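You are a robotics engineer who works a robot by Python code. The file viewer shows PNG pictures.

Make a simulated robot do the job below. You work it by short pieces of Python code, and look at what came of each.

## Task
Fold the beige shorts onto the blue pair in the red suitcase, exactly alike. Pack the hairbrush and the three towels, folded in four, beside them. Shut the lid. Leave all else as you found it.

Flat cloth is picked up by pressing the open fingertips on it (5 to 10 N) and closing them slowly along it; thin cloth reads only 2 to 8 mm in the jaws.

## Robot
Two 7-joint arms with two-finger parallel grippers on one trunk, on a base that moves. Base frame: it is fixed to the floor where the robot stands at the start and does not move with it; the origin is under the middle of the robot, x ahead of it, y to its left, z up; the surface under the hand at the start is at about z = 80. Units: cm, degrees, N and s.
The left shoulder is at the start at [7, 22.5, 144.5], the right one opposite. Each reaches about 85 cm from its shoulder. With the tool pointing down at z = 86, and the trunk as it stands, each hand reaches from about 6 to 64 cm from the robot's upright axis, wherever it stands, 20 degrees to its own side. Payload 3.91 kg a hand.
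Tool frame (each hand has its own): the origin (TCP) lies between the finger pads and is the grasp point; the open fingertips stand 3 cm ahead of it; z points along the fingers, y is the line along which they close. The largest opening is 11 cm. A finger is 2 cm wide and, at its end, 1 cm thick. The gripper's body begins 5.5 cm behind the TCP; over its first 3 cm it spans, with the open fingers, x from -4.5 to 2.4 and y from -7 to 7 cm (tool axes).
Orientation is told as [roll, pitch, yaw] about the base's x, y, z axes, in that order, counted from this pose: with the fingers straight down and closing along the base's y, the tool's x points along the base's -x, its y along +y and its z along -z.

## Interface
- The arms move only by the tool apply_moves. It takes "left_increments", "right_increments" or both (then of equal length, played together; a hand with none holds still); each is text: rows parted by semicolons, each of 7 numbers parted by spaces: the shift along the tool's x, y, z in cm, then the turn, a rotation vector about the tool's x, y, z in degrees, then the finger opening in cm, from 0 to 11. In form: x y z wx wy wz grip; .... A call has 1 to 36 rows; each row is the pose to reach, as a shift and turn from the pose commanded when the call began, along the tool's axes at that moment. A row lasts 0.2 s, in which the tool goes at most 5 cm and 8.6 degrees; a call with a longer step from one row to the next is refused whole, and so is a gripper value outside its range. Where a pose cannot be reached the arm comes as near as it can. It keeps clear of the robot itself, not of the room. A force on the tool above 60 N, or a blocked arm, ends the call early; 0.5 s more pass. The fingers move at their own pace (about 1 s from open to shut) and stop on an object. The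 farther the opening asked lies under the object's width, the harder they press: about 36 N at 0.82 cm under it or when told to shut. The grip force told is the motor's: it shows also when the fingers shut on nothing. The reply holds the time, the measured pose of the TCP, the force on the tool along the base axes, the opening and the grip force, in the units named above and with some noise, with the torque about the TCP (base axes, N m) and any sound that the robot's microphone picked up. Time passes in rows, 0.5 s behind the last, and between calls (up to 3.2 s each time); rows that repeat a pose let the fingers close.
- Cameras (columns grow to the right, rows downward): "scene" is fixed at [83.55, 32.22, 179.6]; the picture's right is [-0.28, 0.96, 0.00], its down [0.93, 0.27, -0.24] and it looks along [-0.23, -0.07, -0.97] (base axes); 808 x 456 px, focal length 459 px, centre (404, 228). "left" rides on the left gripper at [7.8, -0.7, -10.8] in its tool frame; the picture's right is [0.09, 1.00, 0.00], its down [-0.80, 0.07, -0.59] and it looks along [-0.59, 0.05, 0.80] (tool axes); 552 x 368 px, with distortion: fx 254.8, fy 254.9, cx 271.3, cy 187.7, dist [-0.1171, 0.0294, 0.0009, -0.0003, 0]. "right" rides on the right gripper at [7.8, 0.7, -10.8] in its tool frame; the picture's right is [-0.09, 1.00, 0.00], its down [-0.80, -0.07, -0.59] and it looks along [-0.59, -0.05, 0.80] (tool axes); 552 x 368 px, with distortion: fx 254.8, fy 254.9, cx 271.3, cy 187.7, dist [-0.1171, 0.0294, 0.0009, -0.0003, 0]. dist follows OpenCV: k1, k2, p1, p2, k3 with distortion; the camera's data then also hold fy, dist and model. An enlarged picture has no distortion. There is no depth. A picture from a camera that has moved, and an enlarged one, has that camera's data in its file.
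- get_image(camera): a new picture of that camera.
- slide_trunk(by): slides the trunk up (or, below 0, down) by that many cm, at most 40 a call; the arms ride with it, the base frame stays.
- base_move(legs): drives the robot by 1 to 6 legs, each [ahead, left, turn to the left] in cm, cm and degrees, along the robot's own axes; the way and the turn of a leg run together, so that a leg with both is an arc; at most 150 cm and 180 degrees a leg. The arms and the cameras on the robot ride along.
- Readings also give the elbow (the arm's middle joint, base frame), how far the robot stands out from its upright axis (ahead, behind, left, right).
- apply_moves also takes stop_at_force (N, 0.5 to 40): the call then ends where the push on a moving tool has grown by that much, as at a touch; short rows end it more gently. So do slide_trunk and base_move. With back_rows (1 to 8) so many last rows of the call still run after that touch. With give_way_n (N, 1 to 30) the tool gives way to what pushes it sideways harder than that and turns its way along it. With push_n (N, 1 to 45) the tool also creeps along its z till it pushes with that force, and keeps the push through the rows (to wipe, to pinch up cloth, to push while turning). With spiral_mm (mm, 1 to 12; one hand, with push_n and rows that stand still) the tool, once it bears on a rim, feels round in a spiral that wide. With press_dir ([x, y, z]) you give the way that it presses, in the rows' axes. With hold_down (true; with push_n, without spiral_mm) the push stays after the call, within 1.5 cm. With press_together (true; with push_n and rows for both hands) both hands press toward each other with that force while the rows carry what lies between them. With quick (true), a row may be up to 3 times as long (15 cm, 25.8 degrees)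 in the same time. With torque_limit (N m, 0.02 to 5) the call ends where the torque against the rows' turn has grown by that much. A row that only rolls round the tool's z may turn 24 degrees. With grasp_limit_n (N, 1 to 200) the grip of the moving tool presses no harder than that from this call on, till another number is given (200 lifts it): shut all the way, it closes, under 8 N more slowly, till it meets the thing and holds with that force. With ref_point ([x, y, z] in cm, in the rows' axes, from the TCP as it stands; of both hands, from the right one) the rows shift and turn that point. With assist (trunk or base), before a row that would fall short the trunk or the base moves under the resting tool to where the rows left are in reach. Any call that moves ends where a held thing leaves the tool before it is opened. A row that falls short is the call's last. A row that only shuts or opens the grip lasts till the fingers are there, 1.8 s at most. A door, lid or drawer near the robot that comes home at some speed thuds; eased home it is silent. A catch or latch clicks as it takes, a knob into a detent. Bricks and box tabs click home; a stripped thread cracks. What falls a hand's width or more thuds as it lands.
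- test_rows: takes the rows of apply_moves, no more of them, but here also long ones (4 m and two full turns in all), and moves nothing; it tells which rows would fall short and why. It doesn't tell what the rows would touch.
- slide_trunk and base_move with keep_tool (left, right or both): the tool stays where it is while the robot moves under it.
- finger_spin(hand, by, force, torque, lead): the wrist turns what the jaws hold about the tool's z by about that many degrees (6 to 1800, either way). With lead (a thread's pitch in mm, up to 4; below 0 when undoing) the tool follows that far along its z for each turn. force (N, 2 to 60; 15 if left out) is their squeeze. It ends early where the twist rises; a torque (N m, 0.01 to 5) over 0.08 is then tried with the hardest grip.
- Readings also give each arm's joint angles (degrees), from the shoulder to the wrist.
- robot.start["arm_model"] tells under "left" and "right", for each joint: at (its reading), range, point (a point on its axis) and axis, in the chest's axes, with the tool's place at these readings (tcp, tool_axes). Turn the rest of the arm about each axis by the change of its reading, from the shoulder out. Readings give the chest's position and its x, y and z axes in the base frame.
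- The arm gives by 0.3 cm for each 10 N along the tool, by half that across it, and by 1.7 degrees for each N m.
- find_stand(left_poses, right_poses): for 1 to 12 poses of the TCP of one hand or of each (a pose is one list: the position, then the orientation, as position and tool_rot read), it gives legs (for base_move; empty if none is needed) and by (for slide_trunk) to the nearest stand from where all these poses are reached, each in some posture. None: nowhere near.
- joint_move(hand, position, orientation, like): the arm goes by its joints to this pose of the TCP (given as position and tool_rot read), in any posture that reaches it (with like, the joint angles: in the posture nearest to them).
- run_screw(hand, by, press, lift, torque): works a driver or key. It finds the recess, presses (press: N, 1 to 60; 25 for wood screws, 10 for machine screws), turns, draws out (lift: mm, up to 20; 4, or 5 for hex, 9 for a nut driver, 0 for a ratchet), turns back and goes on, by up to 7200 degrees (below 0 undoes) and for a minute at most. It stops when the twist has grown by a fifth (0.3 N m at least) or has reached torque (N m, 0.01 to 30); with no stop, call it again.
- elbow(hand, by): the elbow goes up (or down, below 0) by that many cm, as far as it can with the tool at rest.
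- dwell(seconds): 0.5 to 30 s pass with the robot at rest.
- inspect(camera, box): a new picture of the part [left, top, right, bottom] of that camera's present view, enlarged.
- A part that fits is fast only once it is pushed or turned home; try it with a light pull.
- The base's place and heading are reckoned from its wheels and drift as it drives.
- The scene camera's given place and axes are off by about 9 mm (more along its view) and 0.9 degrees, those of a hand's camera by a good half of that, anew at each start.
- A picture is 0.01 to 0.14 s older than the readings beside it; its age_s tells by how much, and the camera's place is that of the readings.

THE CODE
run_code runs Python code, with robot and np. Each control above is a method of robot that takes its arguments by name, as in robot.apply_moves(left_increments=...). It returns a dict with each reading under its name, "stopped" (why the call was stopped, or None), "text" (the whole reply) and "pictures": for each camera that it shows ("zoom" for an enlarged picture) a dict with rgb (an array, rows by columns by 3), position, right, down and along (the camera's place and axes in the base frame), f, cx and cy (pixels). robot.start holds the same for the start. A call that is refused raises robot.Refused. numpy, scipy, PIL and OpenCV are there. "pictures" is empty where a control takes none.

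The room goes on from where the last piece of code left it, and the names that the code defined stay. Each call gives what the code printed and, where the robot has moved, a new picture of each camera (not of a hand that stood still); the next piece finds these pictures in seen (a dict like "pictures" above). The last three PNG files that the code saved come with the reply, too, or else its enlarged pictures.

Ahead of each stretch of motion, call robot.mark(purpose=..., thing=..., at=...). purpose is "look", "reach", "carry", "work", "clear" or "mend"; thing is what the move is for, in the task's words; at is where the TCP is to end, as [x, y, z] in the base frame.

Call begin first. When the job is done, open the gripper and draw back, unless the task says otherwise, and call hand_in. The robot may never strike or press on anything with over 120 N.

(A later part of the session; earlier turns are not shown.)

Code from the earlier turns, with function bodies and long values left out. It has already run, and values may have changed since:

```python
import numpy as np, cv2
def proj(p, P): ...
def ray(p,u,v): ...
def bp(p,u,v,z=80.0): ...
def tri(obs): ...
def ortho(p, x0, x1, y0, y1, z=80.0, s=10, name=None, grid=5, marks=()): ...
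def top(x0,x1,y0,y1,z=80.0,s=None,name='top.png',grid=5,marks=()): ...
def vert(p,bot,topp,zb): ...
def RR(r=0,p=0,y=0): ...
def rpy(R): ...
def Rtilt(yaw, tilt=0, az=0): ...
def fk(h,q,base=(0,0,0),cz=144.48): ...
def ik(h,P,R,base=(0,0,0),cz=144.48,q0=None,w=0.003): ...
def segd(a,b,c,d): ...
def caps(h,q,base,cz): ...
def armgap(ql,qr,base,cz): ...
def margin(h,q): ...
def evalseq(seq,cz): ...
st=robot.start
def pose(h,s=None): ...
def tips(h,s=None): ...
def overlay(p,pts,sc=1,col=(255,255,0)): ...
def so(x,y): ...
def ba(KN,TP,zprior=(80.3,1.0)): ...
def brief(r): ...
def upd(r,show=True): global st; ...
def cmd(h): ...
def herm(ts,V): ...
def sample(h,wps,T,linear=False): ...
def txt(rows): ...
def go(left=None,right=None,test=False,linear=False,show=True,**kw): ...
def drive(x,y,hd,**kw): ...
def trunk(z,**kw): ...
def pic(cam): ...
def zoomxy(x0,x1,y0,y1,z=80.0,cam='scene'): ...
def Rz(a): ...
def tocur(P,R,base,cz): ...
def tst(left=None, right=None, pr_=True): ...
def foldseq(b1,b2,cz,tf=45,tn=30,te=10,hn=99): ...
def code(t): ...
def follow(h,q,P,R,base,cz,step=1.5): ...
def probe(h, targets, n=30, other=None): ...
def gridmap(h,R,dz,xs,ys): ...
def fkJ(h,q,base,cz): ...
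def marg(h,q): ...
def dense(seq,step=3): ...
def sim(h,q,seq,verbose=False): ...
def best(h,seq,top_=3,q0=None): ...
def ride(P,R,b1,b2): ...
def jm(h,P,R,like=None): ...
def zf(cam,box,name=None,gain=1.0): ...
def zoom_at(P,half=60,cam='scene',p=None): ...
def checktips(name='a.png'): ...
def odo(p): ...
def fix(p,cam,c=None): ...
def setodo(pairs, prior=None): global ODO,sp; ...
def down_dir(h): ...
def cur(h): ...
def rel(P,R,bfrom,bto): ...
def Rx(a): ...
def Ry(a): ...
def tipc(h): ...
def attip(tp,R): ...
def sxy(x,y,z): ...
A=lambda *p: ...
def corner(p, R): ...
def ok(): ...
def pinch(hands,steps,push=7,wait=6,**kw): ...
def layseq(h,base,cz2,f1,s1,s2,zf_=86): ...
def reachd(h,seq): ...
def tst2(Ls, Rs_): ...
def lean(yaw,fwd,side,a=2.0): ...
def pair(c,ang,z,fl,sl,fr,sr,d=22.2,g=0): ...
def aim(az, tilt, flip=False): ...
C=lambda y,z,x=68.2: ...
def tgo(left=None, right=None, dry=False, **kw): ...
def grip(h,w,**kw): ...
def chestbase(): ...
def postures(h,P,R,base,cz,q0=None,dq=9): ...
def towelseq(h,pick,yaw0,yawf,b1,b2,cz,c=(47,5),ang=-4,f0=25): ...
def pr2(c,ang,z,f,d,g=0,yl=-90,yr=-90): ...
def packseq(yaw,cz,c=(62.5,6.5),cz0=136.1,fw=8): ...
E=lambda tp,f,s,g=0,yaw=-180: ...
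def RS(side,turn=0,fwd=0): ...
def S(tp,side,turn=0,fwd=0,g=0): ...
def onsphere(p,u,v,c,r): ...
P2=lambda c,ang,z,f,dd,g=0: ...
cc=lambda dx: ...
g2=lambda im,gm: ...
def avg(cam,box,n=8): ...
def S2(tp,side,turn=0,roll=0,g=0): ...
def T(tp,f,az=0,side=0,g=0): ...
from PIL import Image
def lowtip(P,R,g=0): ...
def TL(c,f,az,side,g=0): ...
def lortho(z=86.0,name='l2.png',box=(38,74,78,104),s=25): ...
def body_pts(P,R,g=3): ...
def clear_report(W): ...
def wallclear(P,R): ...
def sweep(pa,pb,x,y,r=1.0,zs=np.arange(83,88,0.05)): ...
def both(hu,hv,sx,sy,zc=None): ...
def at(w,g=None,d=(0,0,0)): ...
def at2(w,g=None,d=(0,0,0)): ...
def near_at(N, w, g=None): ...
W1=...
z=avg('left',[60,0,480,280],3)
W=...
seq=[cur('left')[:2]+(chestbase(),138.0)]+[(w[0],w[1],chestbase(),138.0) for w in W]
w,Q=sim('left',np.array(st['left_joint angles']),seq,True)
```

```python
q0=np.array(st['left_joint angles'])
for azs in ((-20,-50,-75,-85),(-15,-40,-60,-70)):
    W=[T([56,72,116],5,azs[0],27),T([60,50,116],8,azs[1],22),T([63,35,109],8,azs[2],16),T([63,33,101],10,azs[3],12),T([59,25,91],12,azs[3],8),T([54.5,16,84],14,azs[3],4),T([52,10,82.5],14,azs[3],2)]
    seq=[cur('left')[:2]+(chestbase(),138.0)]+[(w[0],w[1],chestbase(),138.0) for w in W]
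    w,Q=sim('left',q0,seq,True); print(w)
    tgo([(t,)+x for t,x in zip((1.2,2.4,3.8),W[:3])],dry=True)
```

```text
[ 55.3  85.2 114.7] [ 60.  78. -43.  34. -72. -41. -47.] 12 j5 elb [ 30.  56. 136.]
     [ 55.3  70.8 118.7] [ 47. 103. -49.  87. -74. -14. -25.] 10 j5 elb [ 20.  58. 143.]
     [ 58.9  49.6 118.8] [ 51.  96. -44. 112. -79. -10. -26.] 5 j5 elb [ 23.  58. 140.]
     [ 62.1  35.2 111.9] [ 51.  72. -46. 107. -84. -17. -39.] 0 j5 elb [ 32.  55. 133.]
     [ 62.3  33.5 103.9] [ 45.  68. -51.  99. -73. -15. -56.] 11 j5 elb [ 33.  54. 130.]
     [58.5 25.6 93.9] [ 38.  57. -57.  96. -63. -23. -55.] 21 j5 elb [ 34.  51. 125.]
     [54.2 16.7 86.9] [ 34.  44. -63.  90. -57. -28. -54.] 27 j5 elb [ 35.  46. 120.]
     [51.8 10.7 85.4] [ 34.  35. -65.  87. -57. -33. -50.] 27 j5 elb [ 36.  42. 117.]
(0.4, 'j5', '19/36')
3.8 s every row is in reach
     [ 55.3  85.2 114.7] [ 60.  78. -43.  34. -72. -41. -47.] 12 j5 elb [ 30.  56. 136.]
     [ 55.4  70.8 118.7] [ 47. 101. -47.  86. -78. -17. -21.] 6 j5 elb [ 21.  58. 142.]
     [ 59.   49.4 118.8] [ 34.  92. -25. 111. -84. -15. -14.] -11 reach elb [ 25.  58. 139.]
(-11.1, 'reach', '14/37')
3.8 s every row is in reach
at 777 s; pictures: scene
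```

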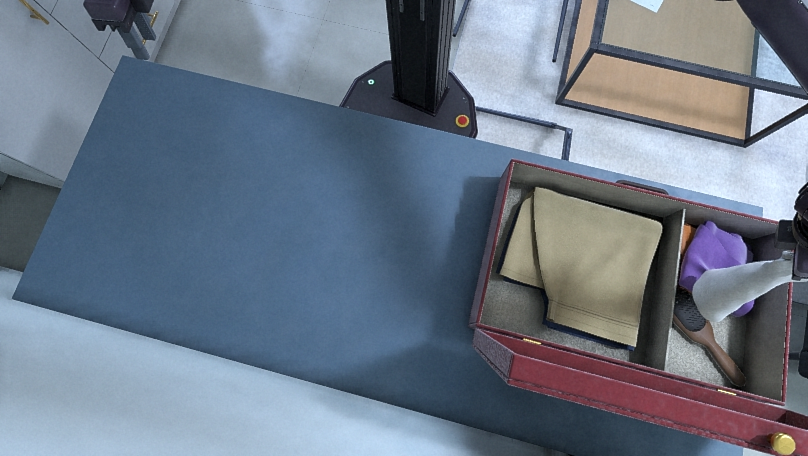

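```python
W=[T([56,72,116],6,-20,30),T([60,50,116.5],10,-50,30),T([62,35,114],10,-75,28),T([62,32,106],10,-85,20)]
seq=[cur('left')[:2]+(chestbase(),138.0)]+[(w[0],w[1],chestbase(),138.0) for w in W]
w,Q=sim('left',q0,seq,True); print(w)
robot.mark(purpose='mend',thing='grey towel',at=[52,10.7,85.4])
tgo([(t,)+x for t,x in zip((1.4,2.8,4.0,5.2),W)]); ok()
z=zf('scene',[330,120,560,330],'z.png')
p=top(38,78,76,106,z=85,name='top.png',grid=2)
```

```text
[ 55.3  85.2 114.7] [ 60.  78. -43.  34. -72. -41. -47.] 12 j5 elb [ 30.  56. 136.]
     [ 55.2  70.7 118.6] [ 46. 106. -51.  92. -69. -15. -23.] 15 j5 elb [ 19.  58. 144.]
     [ 58.5  49.4 119.1] [ 50. 103. -47. 120. -68. -15. -25.] 16 j5 elb [ 20.  58. 143.]
     [ 60.5  35.1 116.6] [ 50.  84. -44. 122. -74. -19. -35.] 10 j5 elb [ 28.  57. 136.]
     [ 60.9  32.4 108.8] [ 46.  76. -49. 113. -70. -17. -49.] 14 j5 elb [ 31.  56. 133.]
(8.4, 'j5', '2/23')
t=783.6 stopped=None base=[9.12, 11.62, -9.2] chest z=137.8
  L p=[61.26, 32.45, 109.33] rot=[10.0, 20.0, -174.7] F=[0.7, -2.7, -1.6] grip=0.68 (30 N) q=[53, 76, -58, 113, -67, -15, -47] elb=[31.5, 59.9, 133.1]
  R p=[49.07, -24.06, 112.81] rot=[-11.0, 4.7, 104.6] F=[2.5, -0.8, -3.1] grip=3.46 (0 N) q=[112, 60, -112, 120, -77, -3, 34] elb=[23.6, -39.0, 142.9]
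  >> left joints allow a turn about the tool's z of: [130.0, -210.0] | stops so far: 4
at 785 s; pictures: scene, left, z.png, top.png
```

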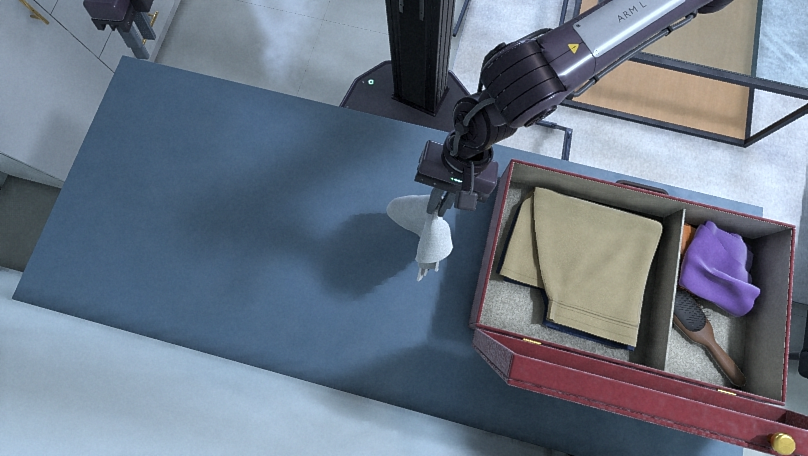

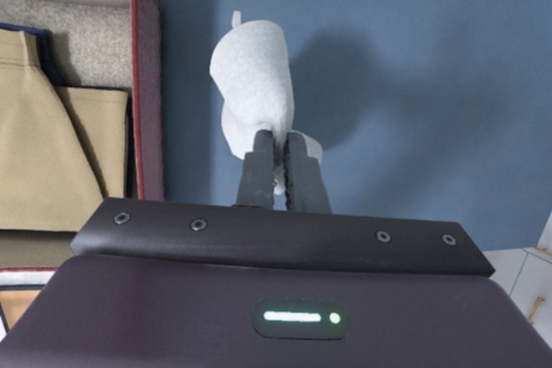

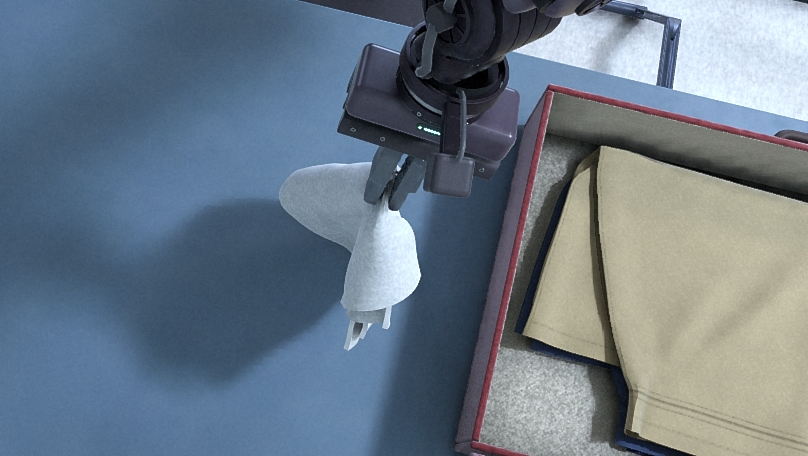

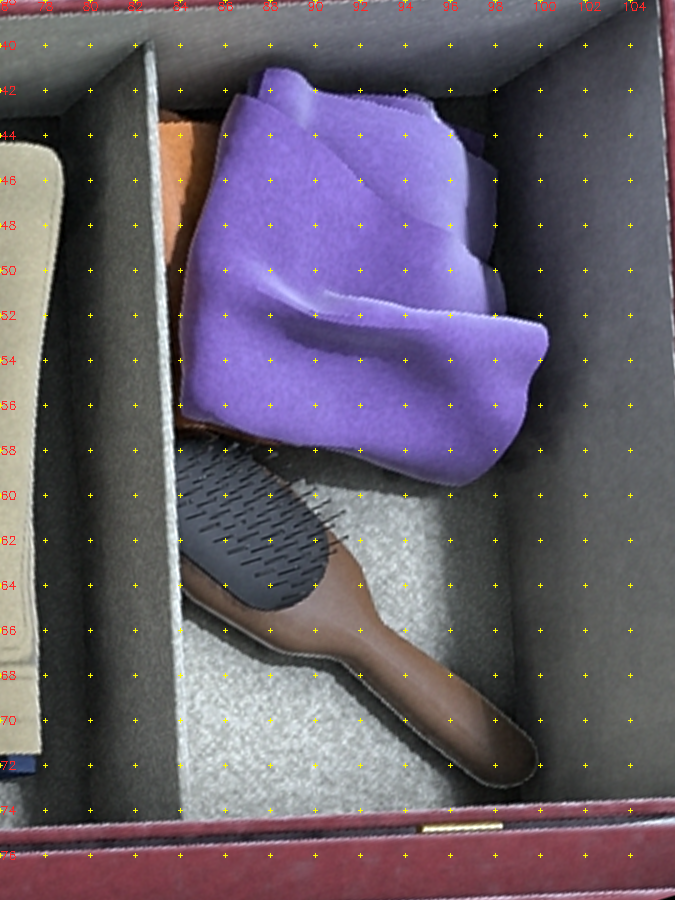

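```python
W=[T([61.5,29,101],10,-85,14),T([58.5,22,91],12,-85,8),T([54.5,14,84],12,-85,4),T([51.5,7.5,82.3],12,-85,2)]
seq=[cur('left')[:2]+(chestbase(),138.0)]+[(w[0],w[1],chestbase(),138.0) for w in W]
w,Q=sim('left',np.array(st['left_joint angles']),seq,True); print(w)
tgo([(t,)+x for t,x in zip((1.0,2.2,3.4,4.6),W)]); ok()
p=top(40,76,-6,36,z=81,name='top.png',grid=2)
```

```text
[ 60.9  32.4 108.8] [ 53.  77. -58. 113. -68. -16. -48.] 16 j5 elb [ 31.  56. 134.]
     [ 60.7  29.5 103.9] [ 52.  68. -61. 106. -69. -18. -48.] 15 j5 elb [ 34.  54. 131.]
     [58.  22.6 93.9] [ 45.  55. -67.  98. -61. -22. -49.] 23 j5 elb [ 36.  50. 126.]
     [54.2 14.6 86.9] [ 42.  41. -73.  89. -57. -28. -47.] 27 j5 elb [ 38.  44. 121.]
     [51.3  8.1 85.2] [ 41.  32. -75.  85. -57. -32. -43.] 27 j5 elb [ 39.  40. 118.]
(14.7, 'j5', '2/15')
t=790.1 stopped=None base=[9.12, 11.62, -9.2] chest z=137.8
  L p=[51.67, 7.9, 86.0] rot=[11.9, 1.7, -174.7] F=[1.7, -0.4, 0.2] grip=0.72 (30 N) q=[41, 30, -74, 85, -58, -32, -42] elb=[39.5, 43.0, 117.7]
  R p=[49.05, -24.07, 112.81] rot=[-11.1, 4.7, 104.6] F=[2.1, -0.7, -3.1] grip=3.46 (0 N) q=[112, 60, -112, 120, -77, -4, 34] elb=[23.7, -39.0, 142.9]
  >> left joints allow a turn about the tool's z of: [180.0, -300.0] | stops so far: 4
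at 790 s; pictures: scene, left, top.png
```

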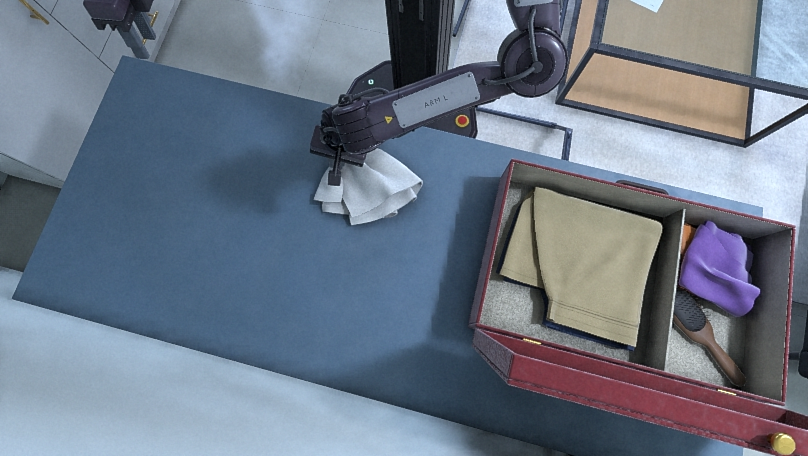

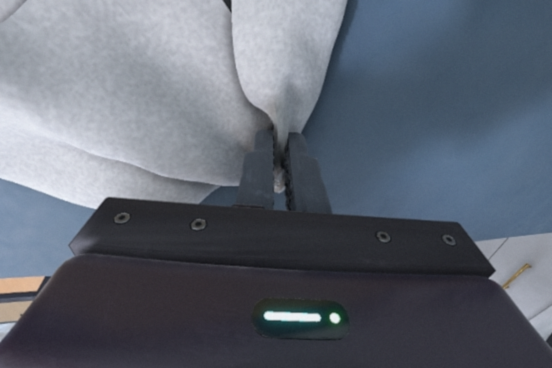

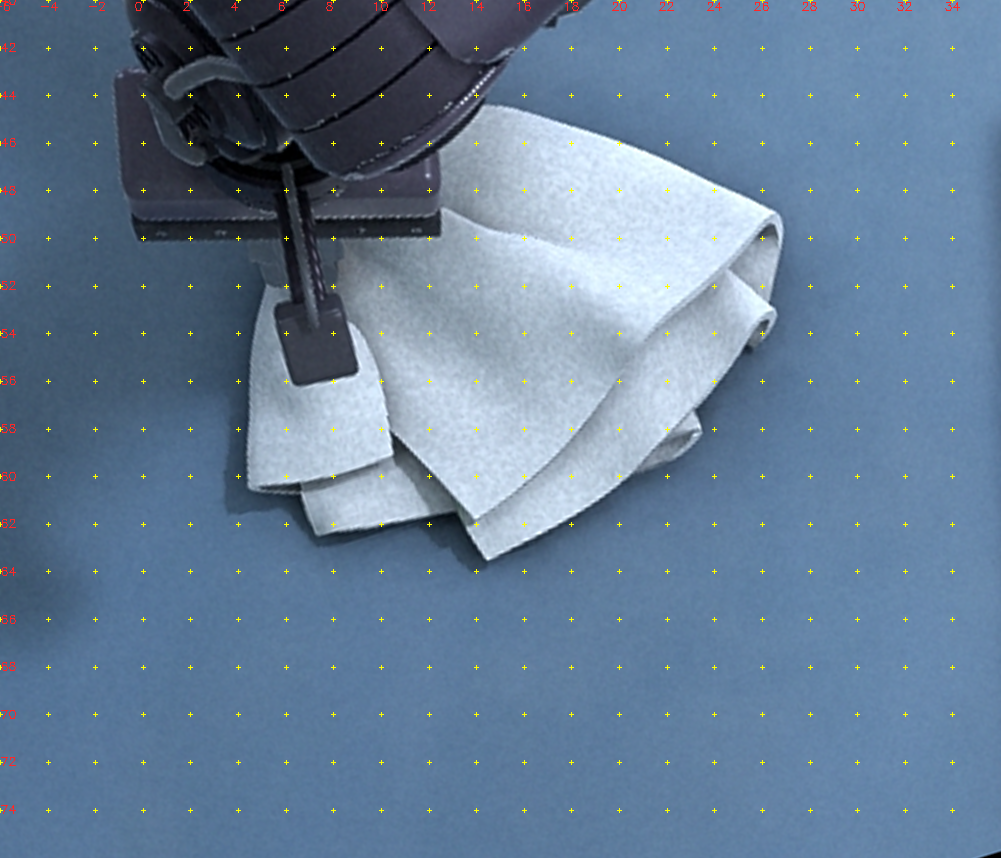

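```python
robot.mark(purpose='clear',thing='grey towel',at=[46,22,101])
W=[(0.2,)+T([51.5,7.5,82.6],12,-85,2,5),(1.0,)+T([51.5,7.3,82.8],12,-85,2,5),(2.0,)+T([51,7.5,90],12,-85,2,5),(3.6,)+T([47,30,99],8,-80,4,4)]
seq=[cur('left')[:2]+(chestbase(),138.0)]+[(w[1],w[2],chestbase(),138.0) for w in W]
w,Q=sim('left',np.array(st['left_joint angles']),seq,True); print(w)
tgo(W); ok()
p=top(40,70,-4,32,z=81,name='top.png',grid=2)
```

```text
[51.7  7.9 86. ] [ 42.  32. -74.  85. -59. -32. -42.] 25 j5 elb [ 39.  39. 119.]
     [51.3  8.1 85.5] [ 41.  32. -75.  86. -58. -32. -43.] 26 j5 elb [ 39.  40. 118.]
     [51.3  7.9 85.7] [ 41.  32. -75.  86. -58. -32. -42.] 26 j5 elb [ 39.  39. 119.]
     [50.8  8.1 92.9] [ 45.  35. -70.  97. -71. -33. -30.] 13 j5 elb [ 40.  41. 120.]
     [ 46.7  30.4 102. ] [ 39.  82. -59. 127. -69. -16. -32.] 15 j5 elb [ 28.  57. 134.]
(9.7, 'j5', '9/15')
t=794.6 stopped=None base=[9.12, 11.62, -9.2] chest z=137.8
  L p=[46.7, 30.57, 101.75] rot=[8.0, 3.8, -169.8] F=[0.8, -2.6, -2.1] grip=4.18 (0 N) q=[51, 81, -74, 127, -65, -16, -31] elb=[29.3, 60.9, 133.9]
  R p=[49.04, -24.04, 112.82] rot=[-11.0, 4.7, 104.6] F=[2.4, -0.9, -3.0] grip=3.46 (0 N) q=[112, 60, -112, 120, -77, -3, 34] elb=[23.7, -39.0, 142.9]
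  >> left joints allow a turn about the tool's z of: [150.0, -190.0] | stops so far: 4
at 795 s; pictures: scene, left, top.png
```

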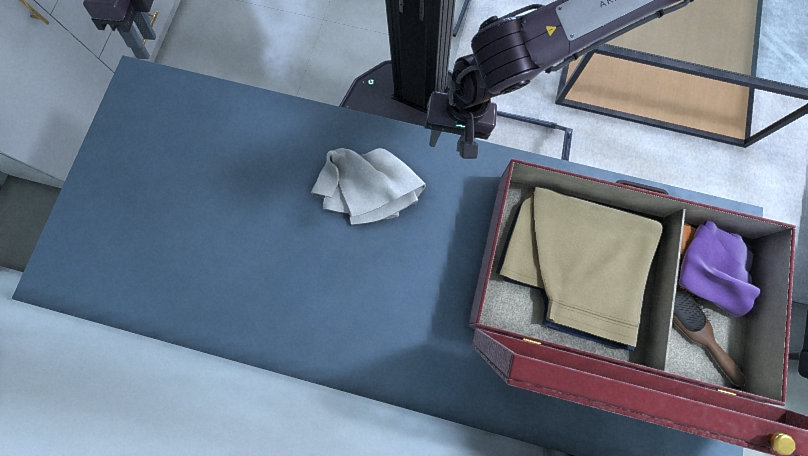

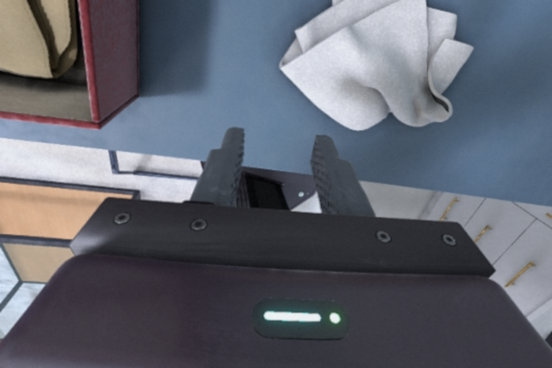

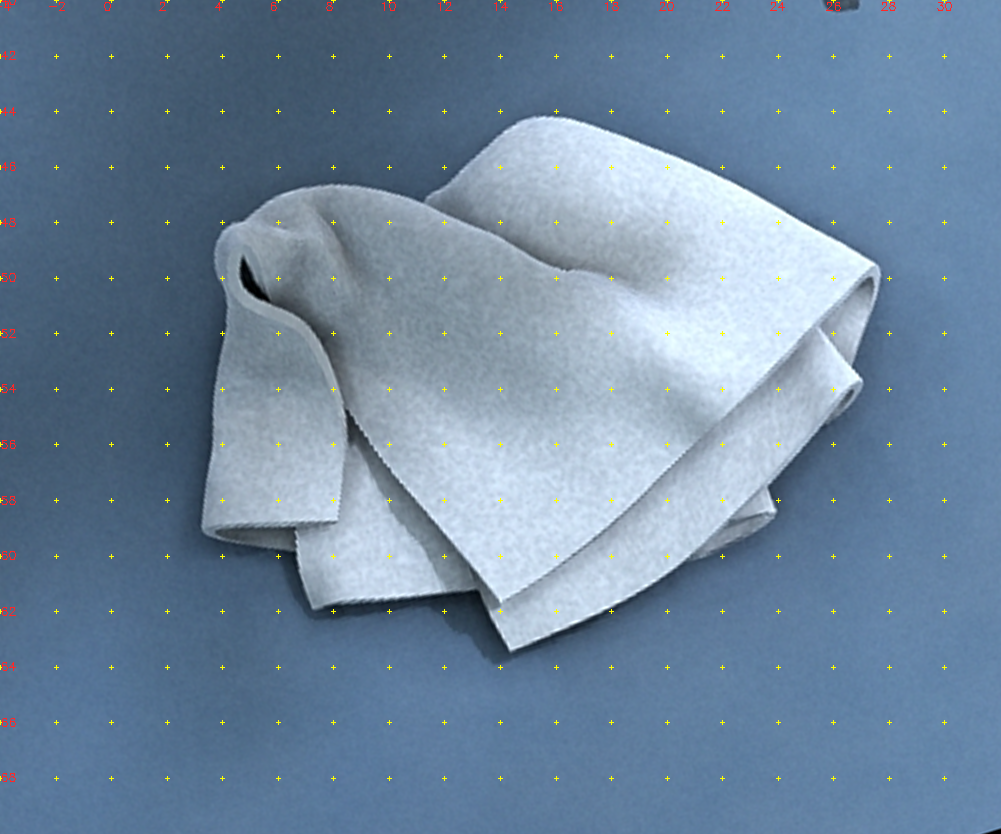

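```python
ps=avg('scene',[300,135,440,235],8)
W=[T([54,22,96],4,-110,4,3.5),T([60.4,15.4,89.5],0,-139,0,3.5)]
seq=[cur('left')[:2]+(chestbase(),138.0)]+[(w[0],w[1],chestbase(),138.0) for w in W+[T([60.4,15.4,82.5],0,-139,0,3.5)]]
w,Q=sim('left',np.array(st['left_joint angles']),seq,True); print(w)
assert w[0]>5
robot.mark(purpose='reach',thing='grey towel',at=[60.4,15.4,85.5])
tgo([(1.2,)+W[0],(2.6,)+W[1]]); ok()
zA=avg('left',[100,20,460,260],6); Image.fromarray(cv2.resize(zA['rgb'],None,fx=2,fy=2,interpolation=cv2.INTER_CUBIC)).save('l.png')
Image.fromarray(cv2.resize(ps['rgb'],None,fx=1.5,fy=1.5,interpolation=cv2.INTER_CUBIC)).save('z.png')
```

```text
     [ 46.7  30.4 102. ] [ 52.  82. -73. 127. -67. -16. -31.] 17 j4 elb [ 28.  57. 135.]
     [53.9 22.3 99. ] [ 58.  55. -75. 106. -77. -19. -56.] 7 j5 elb [ 38.  49. 129.]
     [60.4 15.4 92.5] [ 63.  31. -85.  75. -75. -19. -90.] 9 j5 elb [ 44.  38. 126.]
     [60.4 15.4 85.5] [ 58.  26. -88.  63. -65. -19. -97.] 19 j5 elb [ 44.  36. 123.]
(6.6, 'j5', '5/12')
t=797.6 stopped=None base=[9.12, 11.62, -9.2] chest z=137.9
  L p=[60.29, 15.43, 92.46] rot=[0.2, 0.4, 130.9] F=[-0.3, -0.8, 0.7] grip=3.56 (0 N) q=[69, 31, -95, 78, -68, -13, -85] elb=[46.3, 42.3, 127.9]
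  R p=[49.05, -24.09, 112.81] rot=[-11.1, 4.7, 104.6] F=[2.1, 0.0, -3.3] grip=3.46 (0 N) q=[112, 60, -112, 120, -77, -4, 34] elb=[23.6, -39.0, 142.9]
  >> left joints allow a turn about the tool's z of: [110.0, -260.0] | stops so far: 4
at 798 s; pictures: scene, left, l.png, z.png
```

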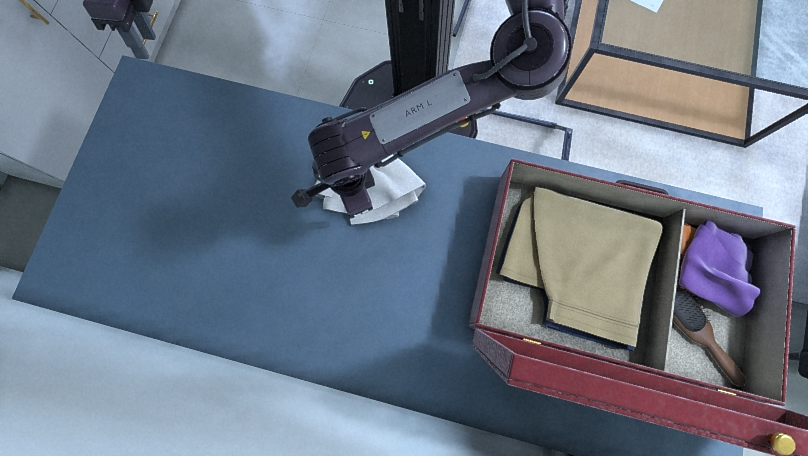

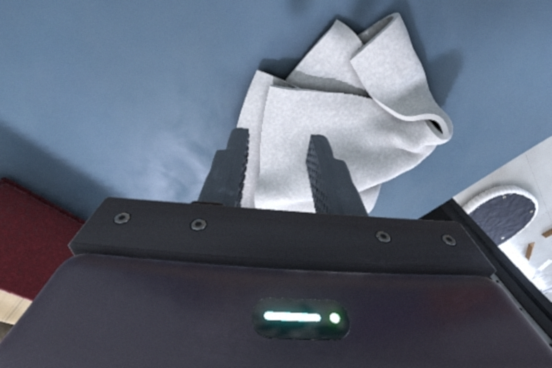

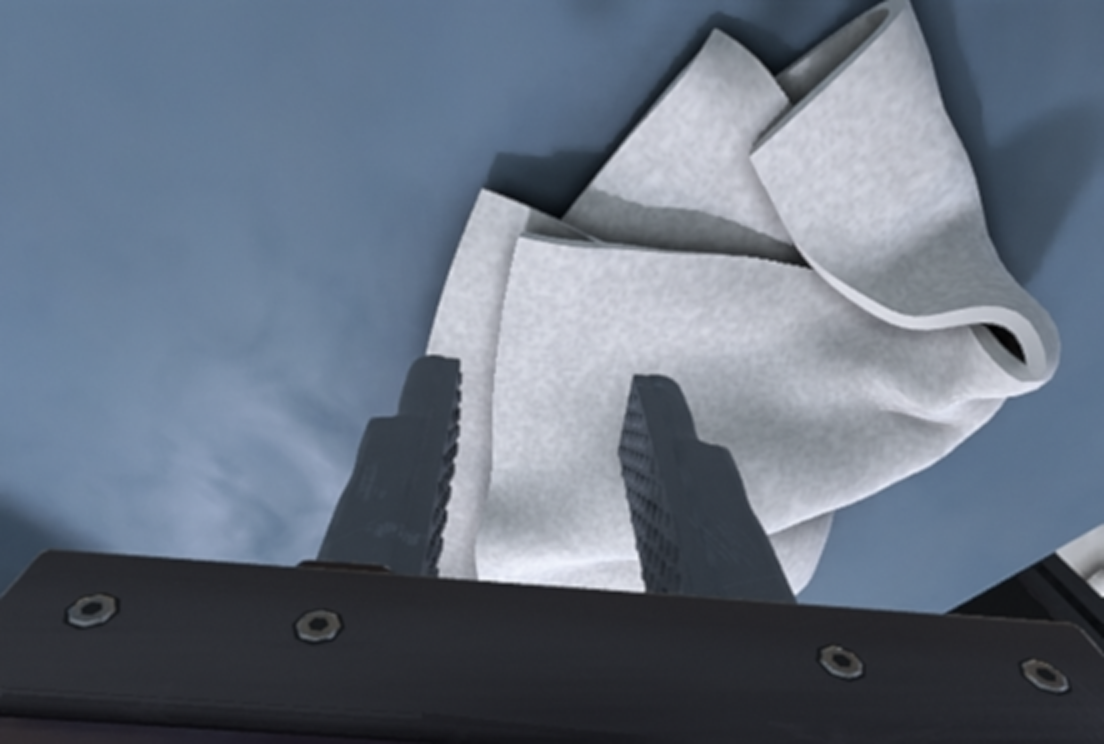

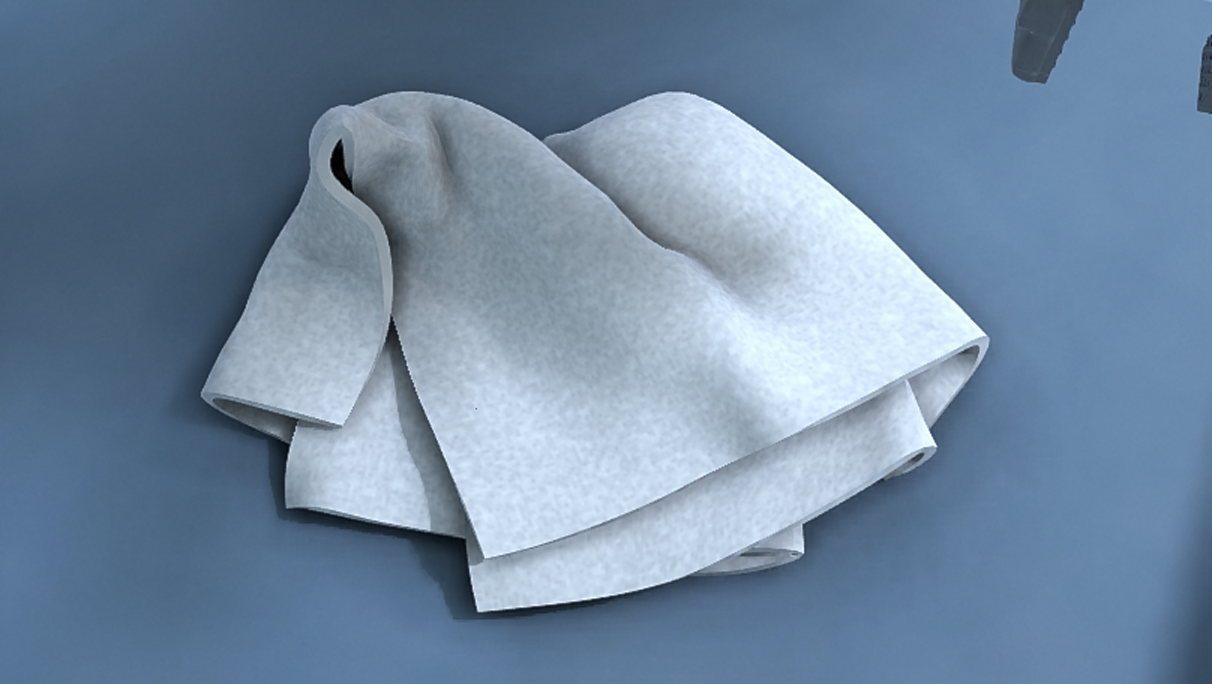

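```python
for n,a,b in (('L4',(520,237),(484,557)),('L3',(484,188),(477,611)),('L2',(715,29),(286,507)),('L1',(752,156),(343,425))):
    X,e=tri([(zA,a[0]/2,a[1]/2),(ps,b[0]/1.5,b[1]/1.5)]); print(n,X.round(2),np.round(e,2))
def edge_tri(pa,uv,pb,poly):
    # point uv in pa against a polyline in pb
    best=None
    poly=np.array(poly,float)
    for i in range(len(poly)-1):
        for t in np.linspace(0,1,60):
            q=poly[i]*(1-t)+poly[i+1]*t; X,e=tri([(pa,*uv),(pb,*q)])
            if best is None or sum(e)<best[0]: best=(sum(e),X)
    return best[1].round(2),round(best[0],2)
L4=np.array([(484,557),(560,537),(640,506),(720,468),(790,434)])/1.5
L3=np.array([(477,611),(560,606),(640,591),(720,563),(800,524)])/1.5
for uv in ((508,290),(498,360)): print('L4 edge',edge_tri(zA,(uv[0]/2,uv[1]/2),ps,L4))
for uv in ((461,245),(438,315)): print('L3 edge',edge_tri(zA,(uv[0]/2,uv[1]/2),ps,L3))
```

```text
L4 [62.25 14.42 83.13] [0.14 0.14]
L3 [63.7  14.5  81.75] [0.12 0.12]
L2 [62.59  7.92 83.63] [0.09 0.09]
L1 [59.18  8.5  82.08] [0.19 0.19]
L4 edge (array([61.79, 15.42, 84.08]), np.float64(0.01))
L4 edge (array([60.41, 17.2 , 83.64]), np.float64(0.0))
L3 edge (array([63.3 , 15.86, 82.58]), np.float64(0.0))
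L3 edge (array([62.35, 17.92, 82.38]), np.float64(0.0))
at 798 s; pictures: none, as the robot has not moved
```

```python
def scoop(Nf,o,w,g=None):
    # Nf: middle of the near finger's inner tip edge
    R=T([0,0,0],*o)[1]; a=np.radians(o[1]); yh=R[:,1]*np.sign(R[:2,1]@[np.cos(a),np.sin(a)])
    return T(np.array(Nf,float)+yh*w/2,*o,w if g is None else g)
e0=np.array([61.2,16.15,0]); n=np.array([-0.82,-0.57,0]); o=(42,-145,0)
W=[(1.6,)+scoop(e0-1.0*n+[0,0,85.3],o,3.2),(2.4,)+scoop(e0-0.8*n+[0,0,82.3],o,3.2),(3.4,)+scoop(e0+1.2*n+[0,0,82.45],o,3.2),(4.6,)+scoop(e0+1.4*n+[0,0,82.9],o,0.3,0),(5.2,)+scoop(e0+1.4*n+[0,0,82.9],o,0.3,0)]
seq=[cur('left')[:2]+(chestbase(),138.0)]+[(w[1],w[2],chestbase(),138.0) for w in W]
w,Q=sim('left',np.array(st['left_joint angles']),seq,True); print(w,[body_pts(x[1],x[2])[:,2].min().round(1) for x in W])
tgo(W,dry=True)
```

```text
[60.4 15.4 92.5] [ 70.  31. -96.  77. -70. -13. -86.] 14 j5 elb [ 46.  38. 129.]
     [62.7 17.2 88.6] [  68.    7. -147.   20.  -31.   81.  -85.] -11 reach elb [ 46.  27. 125.]
(-11.9, 'reach', '6/11') [np.float64(88.0), np.float64(85.0), np.float64(85.2), np.float64(84.6), np.float64(84.6)]
5.2 s left hand would fall short: row 10, 11, 12, 13, 14, 22, 23, 24, 25, 26 (row 10: joint 3 at its end (1 is at the shoulder); short by 1.1 cm and 0.0 degrees; another posture of the arm reaches the last pose; with assist the robot looks for a place from which the rows are in reach)
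at 798 s; pictures: scene
```

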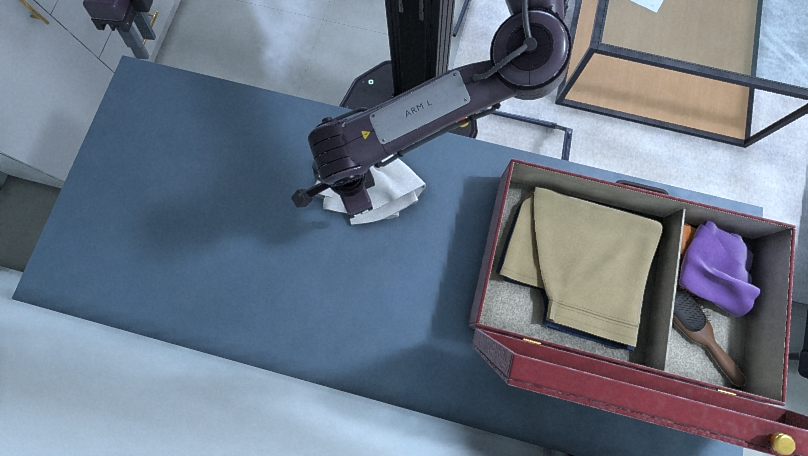

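```python
q0=np.array(st['left_joint angles'])
for cz in (138,126):
  for o in ((30,-145,0),(35,-125,0),(35,-125,10),(38,-115,5),(30,-130,8)):
    W=[scoop(e0-1.0*n+[0,0,85.3],o,3.2),scoop(e0-0.8*n+[0,0,82.3],o,3.2),scoop(e0+1.4*n+[0,0,82.9],o,0.3,0)]
    seq=[cur('left')[:2]+(chestbase(),138.0),cur('left')[:2]+(chestbase(),cz)]+[(w[0],w[1],chestbase(),cz) for w in W]
    w,Q=sim('left',q0,seq); print(cz,o,w,Q[-1].round(0))
```

```text
138 (30, -145, 0) (5.8, 'j4', '8/9') [  64.    4. -126.   16.  -65.   53. -116.]
138 (35, -125, 0) (10.1, 'j4', '8/10') [  60.   17.  -93.   25.  -70.   32. -111.]
138 (35, -125, 10) (14.0, 'j5', '1/10') [  56.   32.  -89.   49.  -56.   26. -104.]
138 (38, -115, 5) (14.0, 'j5', '1/11') [ 54.  33. -86.  49. -56.  27. -96.]
138 (30, -130, 8) (14.0, 'j5', '1/9') [  59.   30.  -91.   50.  -59.   22. -105.]
126 (30, -145, 0) (0.0, 'j5', '5/13') [  76.   26.  -99.   52.  -81.   27. -111.]
126 (35, -125, 0) (0.0, 'j5', '5/14') [ 68.  37. -85.  62. -76.  24. -94.]
126 (35, -125, 10) (0.0, 'j5', '5/14') [ 64.  46. -83.  74. -65.  22. -93.]
126 (38, -115, 5) (0.0, 'j5', '5/15') [ 61.  47. -81.  74. -64.  22. -83.]
126 (30, -130, 8) (0.0, 'j5', '5/13') [ 67.  43. -85.  73. -69.  18. -95.]
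at 798 s; pictures: none, as the robot has not moved
```

```python
o=(35,-126,6)
W=[(1.6,)+scoop(e0-1.2*n+[0,0,85.6],o,3.4),(2.4,)+scoop(e0-1.0*n+[0,0,82.3],o,3.4),(3.4,)+scoop(e0+1.2*n+[0,0,82.5],o,3.2),(4.6,)+scoop(e0+1.5*n+[0,0,82.9],o,0.3,0),(5.2,)+scoop(e0+1.5*n+[0,0,82.9],o,0.3,0),(6.4,)+scoop(e0+2.0*n+[0,0,87.5],(28,-126,6),0.3,0)]
tgo(W); ok()
z=avg('left',[100,20,460,260],4); Image.fromarray(cv2.resize(z['rgb'],None,fx=2,fy=2,interpolation=cv2.INTER_CUBIC)).save('l.png')
z=zf('scene',[290,125,450,245],'z.png')
```

```text
t=806.2 stopped=None base=[9.12, 11.62, -9.2] chest z=137.9
  L p=[60.01, 16.31, 90.16] rot=[28.4, 6.2, 144.0] F=[1.1, -0.3, -4.4] grip=0.00 (12 N) q=[59, 37, -85, 65, -61, 14, -95] elb=[43.4, 45.4, 124.6]
  R p=[49.08, -24.08, 112.79] rot=[-11.1, 4.7, 104.6] F=[2.3, -0.3, -2.4] grip=3.46 (0 N) q=[112, 60, -112, 120, -77, -4, 34] elb=[23.6, -39.0, 142.9]
  >> left joints allow a turn about the tool's z of: [120.0, -280.0] | stops so far: 4
at 806 s; pictures: scene, left, l.png, z.png
```

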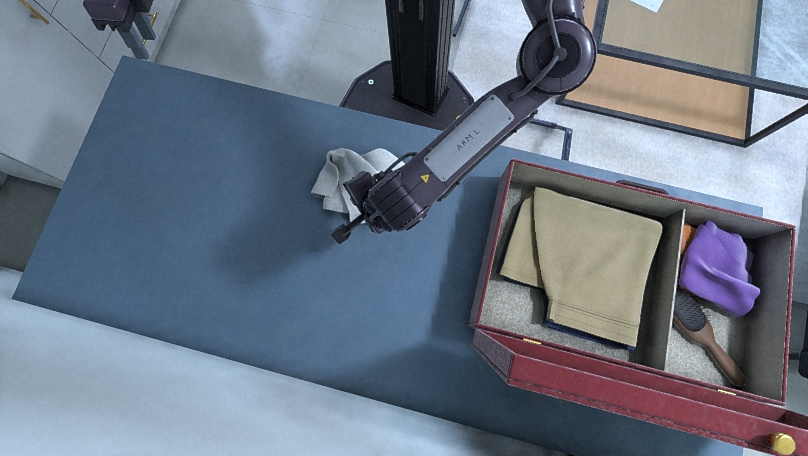

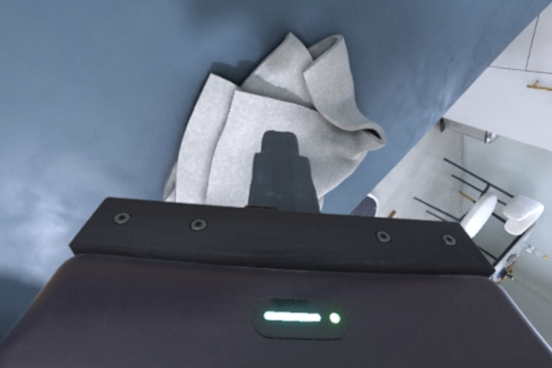

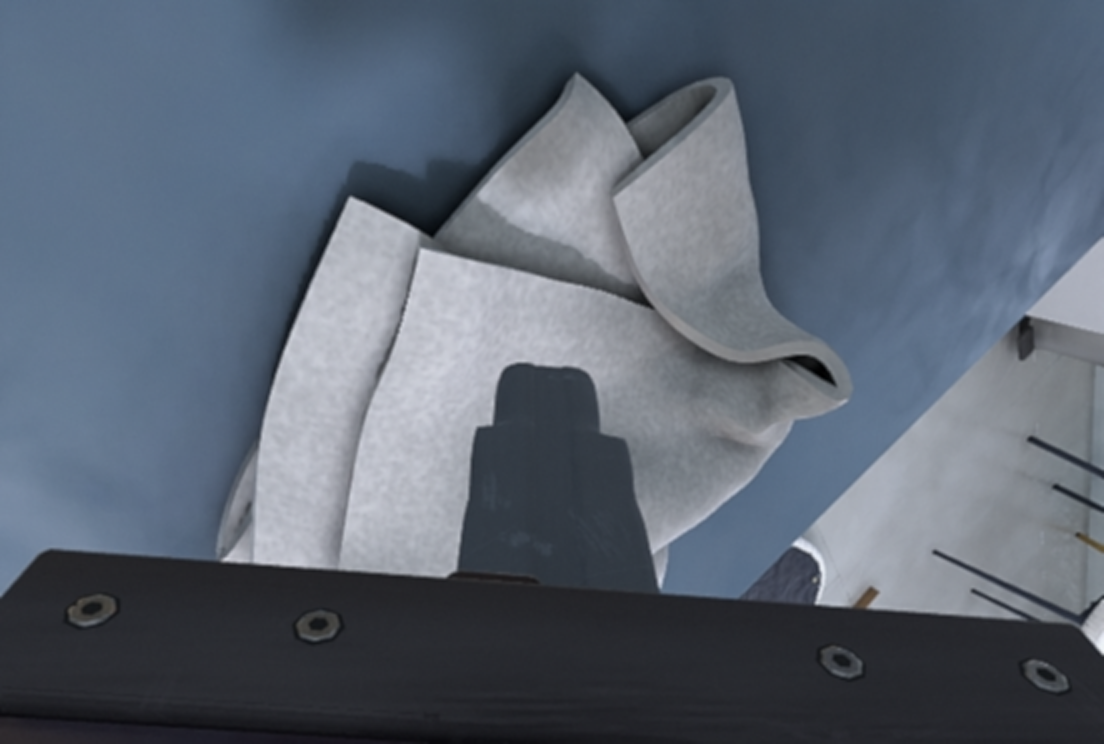

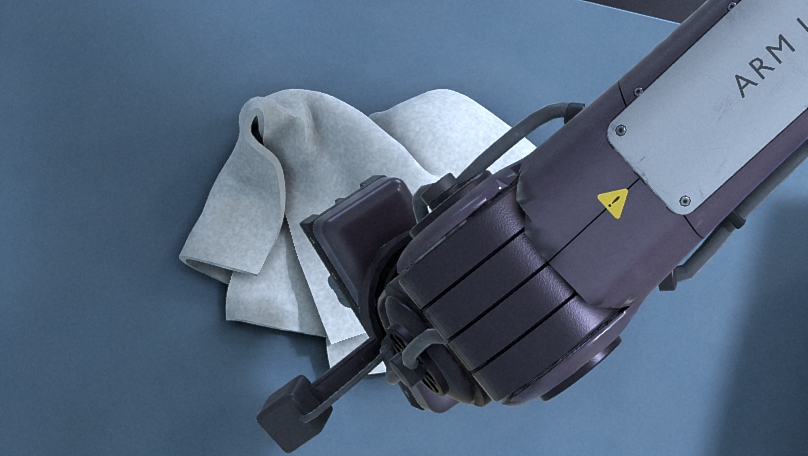

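```python
zB=z2=avg('left',[100,20,460,260],6); zs=avg('scene',[290,125,450,245],6)
for n_,a,b in (('L3',(484,188),(350,197)),('L2',(715,29),(577,72)),('L1',(752,156),(615,194)),('L1roll',(908,2),(733,82))):
    X,e=tri([(zA,a[0]/2,a[1]/2),(zB,b[0]/2,b[1]/2)]); print(n_,X.round(2),np.round(e,2))
X,e=tri([(zB,420/2,249/2),(zs,331,344)]); print('L4 scene',X.round(2),np.round(e,2))
X,e=tri([(zB,350/2,197/2),(zs,329,375)]); print('L3 scene',X.round(2),np.round(e,2))
print(zB['position'],zA['position'])
for z_ in (82,82.5,83,83.5): print(z_,bp(zB,210,124.5,z_).round(2),bp(zB,195,170,z_).round(2),bp(zs,331,344,z_).round(2))
```

```text
L3 [63.71 14.65 80.67] [0.01 0.01]
L2 [62.15  7.39 80.26] [0.03 0.03]
L1 [59.25  8.49 81.49] [0.06 0.06]
L1roll [59.54  3.85 81.71] [0.03 0.03]
L4 scene [61.33 13.66 80.09] [0.16 0.16]
L3 scene [62.98 13.98 78.42] [0.33 0.33]
[ 68.794165    17.71522176 100.05782695] [ 65.89352642  10.70327958 103.49372895]
82 [62.05 14.2  82.  ] [60.77 16.28 82.  ] [61.75 13.86 82.  ]
82.5 [62.24 14.29 82.5 ] [61.   16.32 82.5 ] [61.86 13.96 82.5 ]
83 [62.43 14.39 83.  ] [61.22 16.36 83.  ] [61.97 14.05 83.  ]
83.5 [62.61 14.49 83.5 ] [61.44 16.4  83.5 ] [62.08 14.15 83.5 ]
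at 806 s; pictures: 1656_zoom.png, 1657_zoom.png, 1658_zoom.png
```

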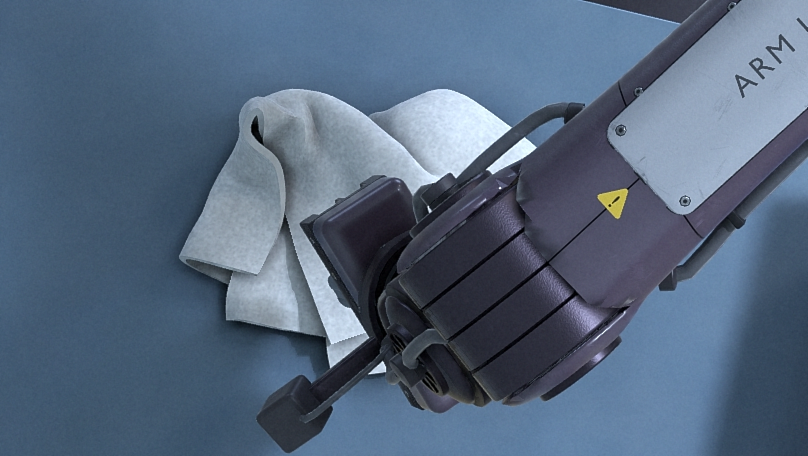

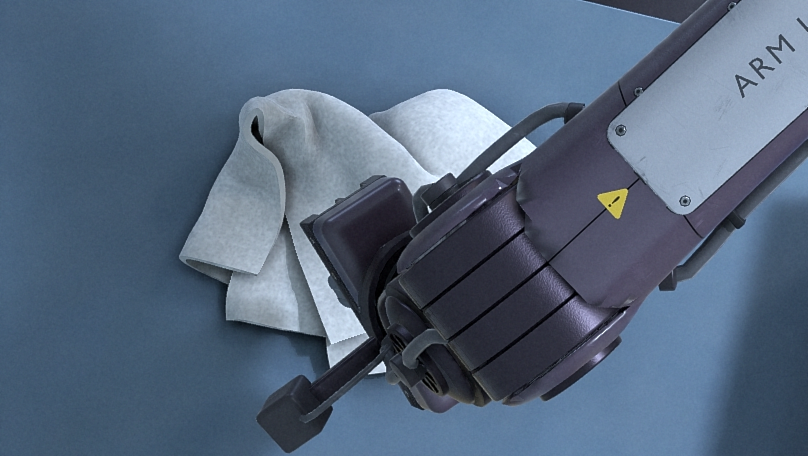

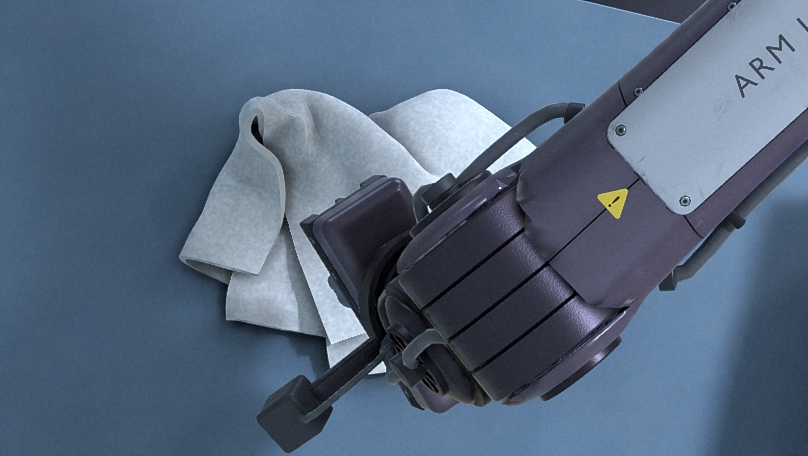

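```python
X,e=tri([(zA,260,118.5),(zB,210,124.5)]); print('L4',X.round(2),np.round(e,2))
L4b=np.array([(420,249),(405,310),(388,365),(368,410),(352,480)])/2
L3b=np.array([(350,197),(320,265),(290,335),(268,410)])/2
for uv in ((513,265),(505,310),(498,360)): print('L4 edge',edge_tri(zA,(uv[0]/2,uv[1]/2),zB,L4b))
for uv in ((461,245),(438,315)): print('L3 edge',edge_tri(zA,(uv[0]/2,uv[1]/2),zB,L3b))
for x,y in ((60,14.5),(59,13.5),(62.3,15.8),(61.3,17.8)): print((x,y),sweep(zA,zB,x,y,0.7,np.arange(80,84.5,0.05)))
ortho(zB,54,68,6,22,81.5,55,'l2.png',1,())
```

```text
L4 [62.39 14.4  82.99] [0.03 0.03]
L4 edge (array([61.98, 15.07, 83.09]), np.float64(0.0))
L4 edge (array([61.21, 16.15, 83.06]), np.float64(0.01))
L4 edge (array([60.07, 17.61, 82.4 ]), np.float64(0.01))
L3 edge (array([63.09, 16.27, 80.93]), np.float64(0.01))
L3 edge (array([62.11, 18.39, 81.  ]), np.float64(0.01))
(60, 14.5) (np.float64(83.5), 0.72)
(59, 13.5) (np.float64(82.55), 0.8)
(62.3, 15.8) (np.float64(83.55), 0.93)
(61.3, 17.8) (np.float64(81.4), 0.83)
at 806 s; pictures: l2.png
```

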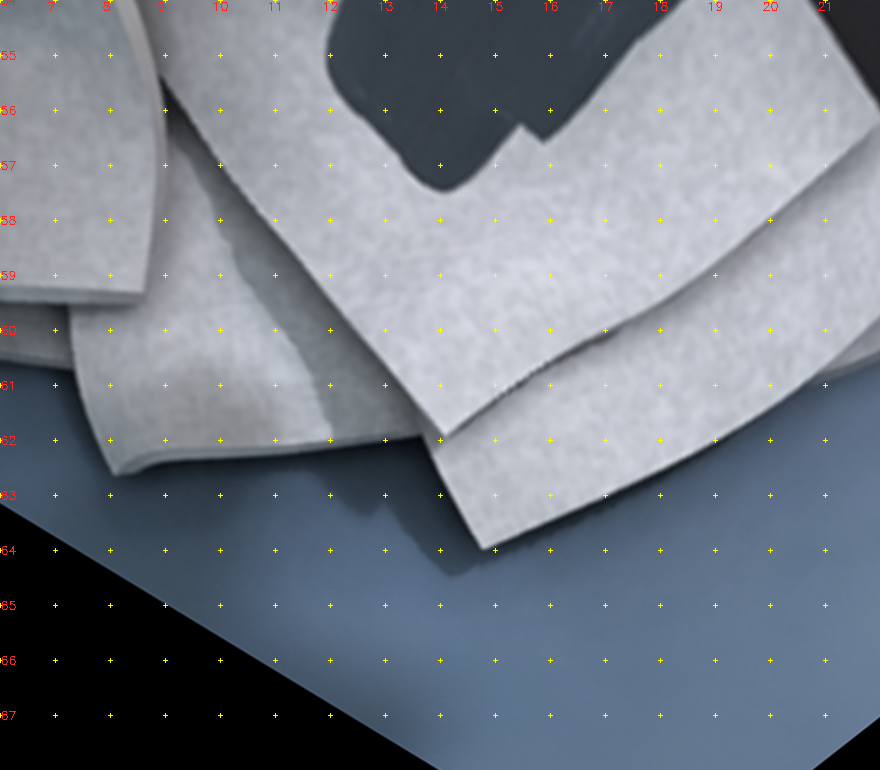

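```python
robot.mark(purpose='mend',thing='grey towel',at=[60.4,16.5,84.6])
o=(37,-126,6)
W=[(1.4,)+scoop(e0-1.3*n+[0,0,84.3],o,3.6),(2.2,)+scoop(e0-1.0*n+[0,0,81.55],o,3.6),(3.4,)+scoop(e0+1.3*n+[0,0,81.7],o,3.6)]
tgo(W); ok()
z=avg('left',[140,40,420,230],4); Image.fromarray(cv2.resize(z['rgb'],None,fx=2,fy=2,interpolation=cv2.INTER_CUBIC)).save('l.png')
print(tips('left').round(2))
```

```text
t=810.1 stopped=None base=[9.12, 11.62, -9.2] chest z=137.9
  L p=[60.01, 15.93, 85.13] rot=[37.4, 6.5, 144.2] F=[2.4, 0.7, 0.1] grip=3.60 (0 N) q=[56, 25, -90, 41, -60, 30, -106] elb=[44.2, 39.8, 122.1]
  R p=[49.09, -24.09, 112.79] rot=[-11.1, 4.7, 104.6] F=[2.1, -0.3, -2.0] grip=3.46 (0 N) q=[112, 60, -112, 120, -77, -4, 34] elb=[23.6, -39.0, 142.9]
  >> left joints allow a turn about the tool's z of: [120.0, -310.0] | stops so far: 4
[[59.29 15.96 81.56]
 [60.91 14.8  81.79]
 [61.43 15.4  81.19]
 [59.81 16.57 80.96]
 [57.42 13.79 83.74]
 [59.03 12.63 83.96]
 [58.51 12.02 84.56]
 [56.9  13.18 84.34]]
at 810 s; pictures: scene, left, l.png
```

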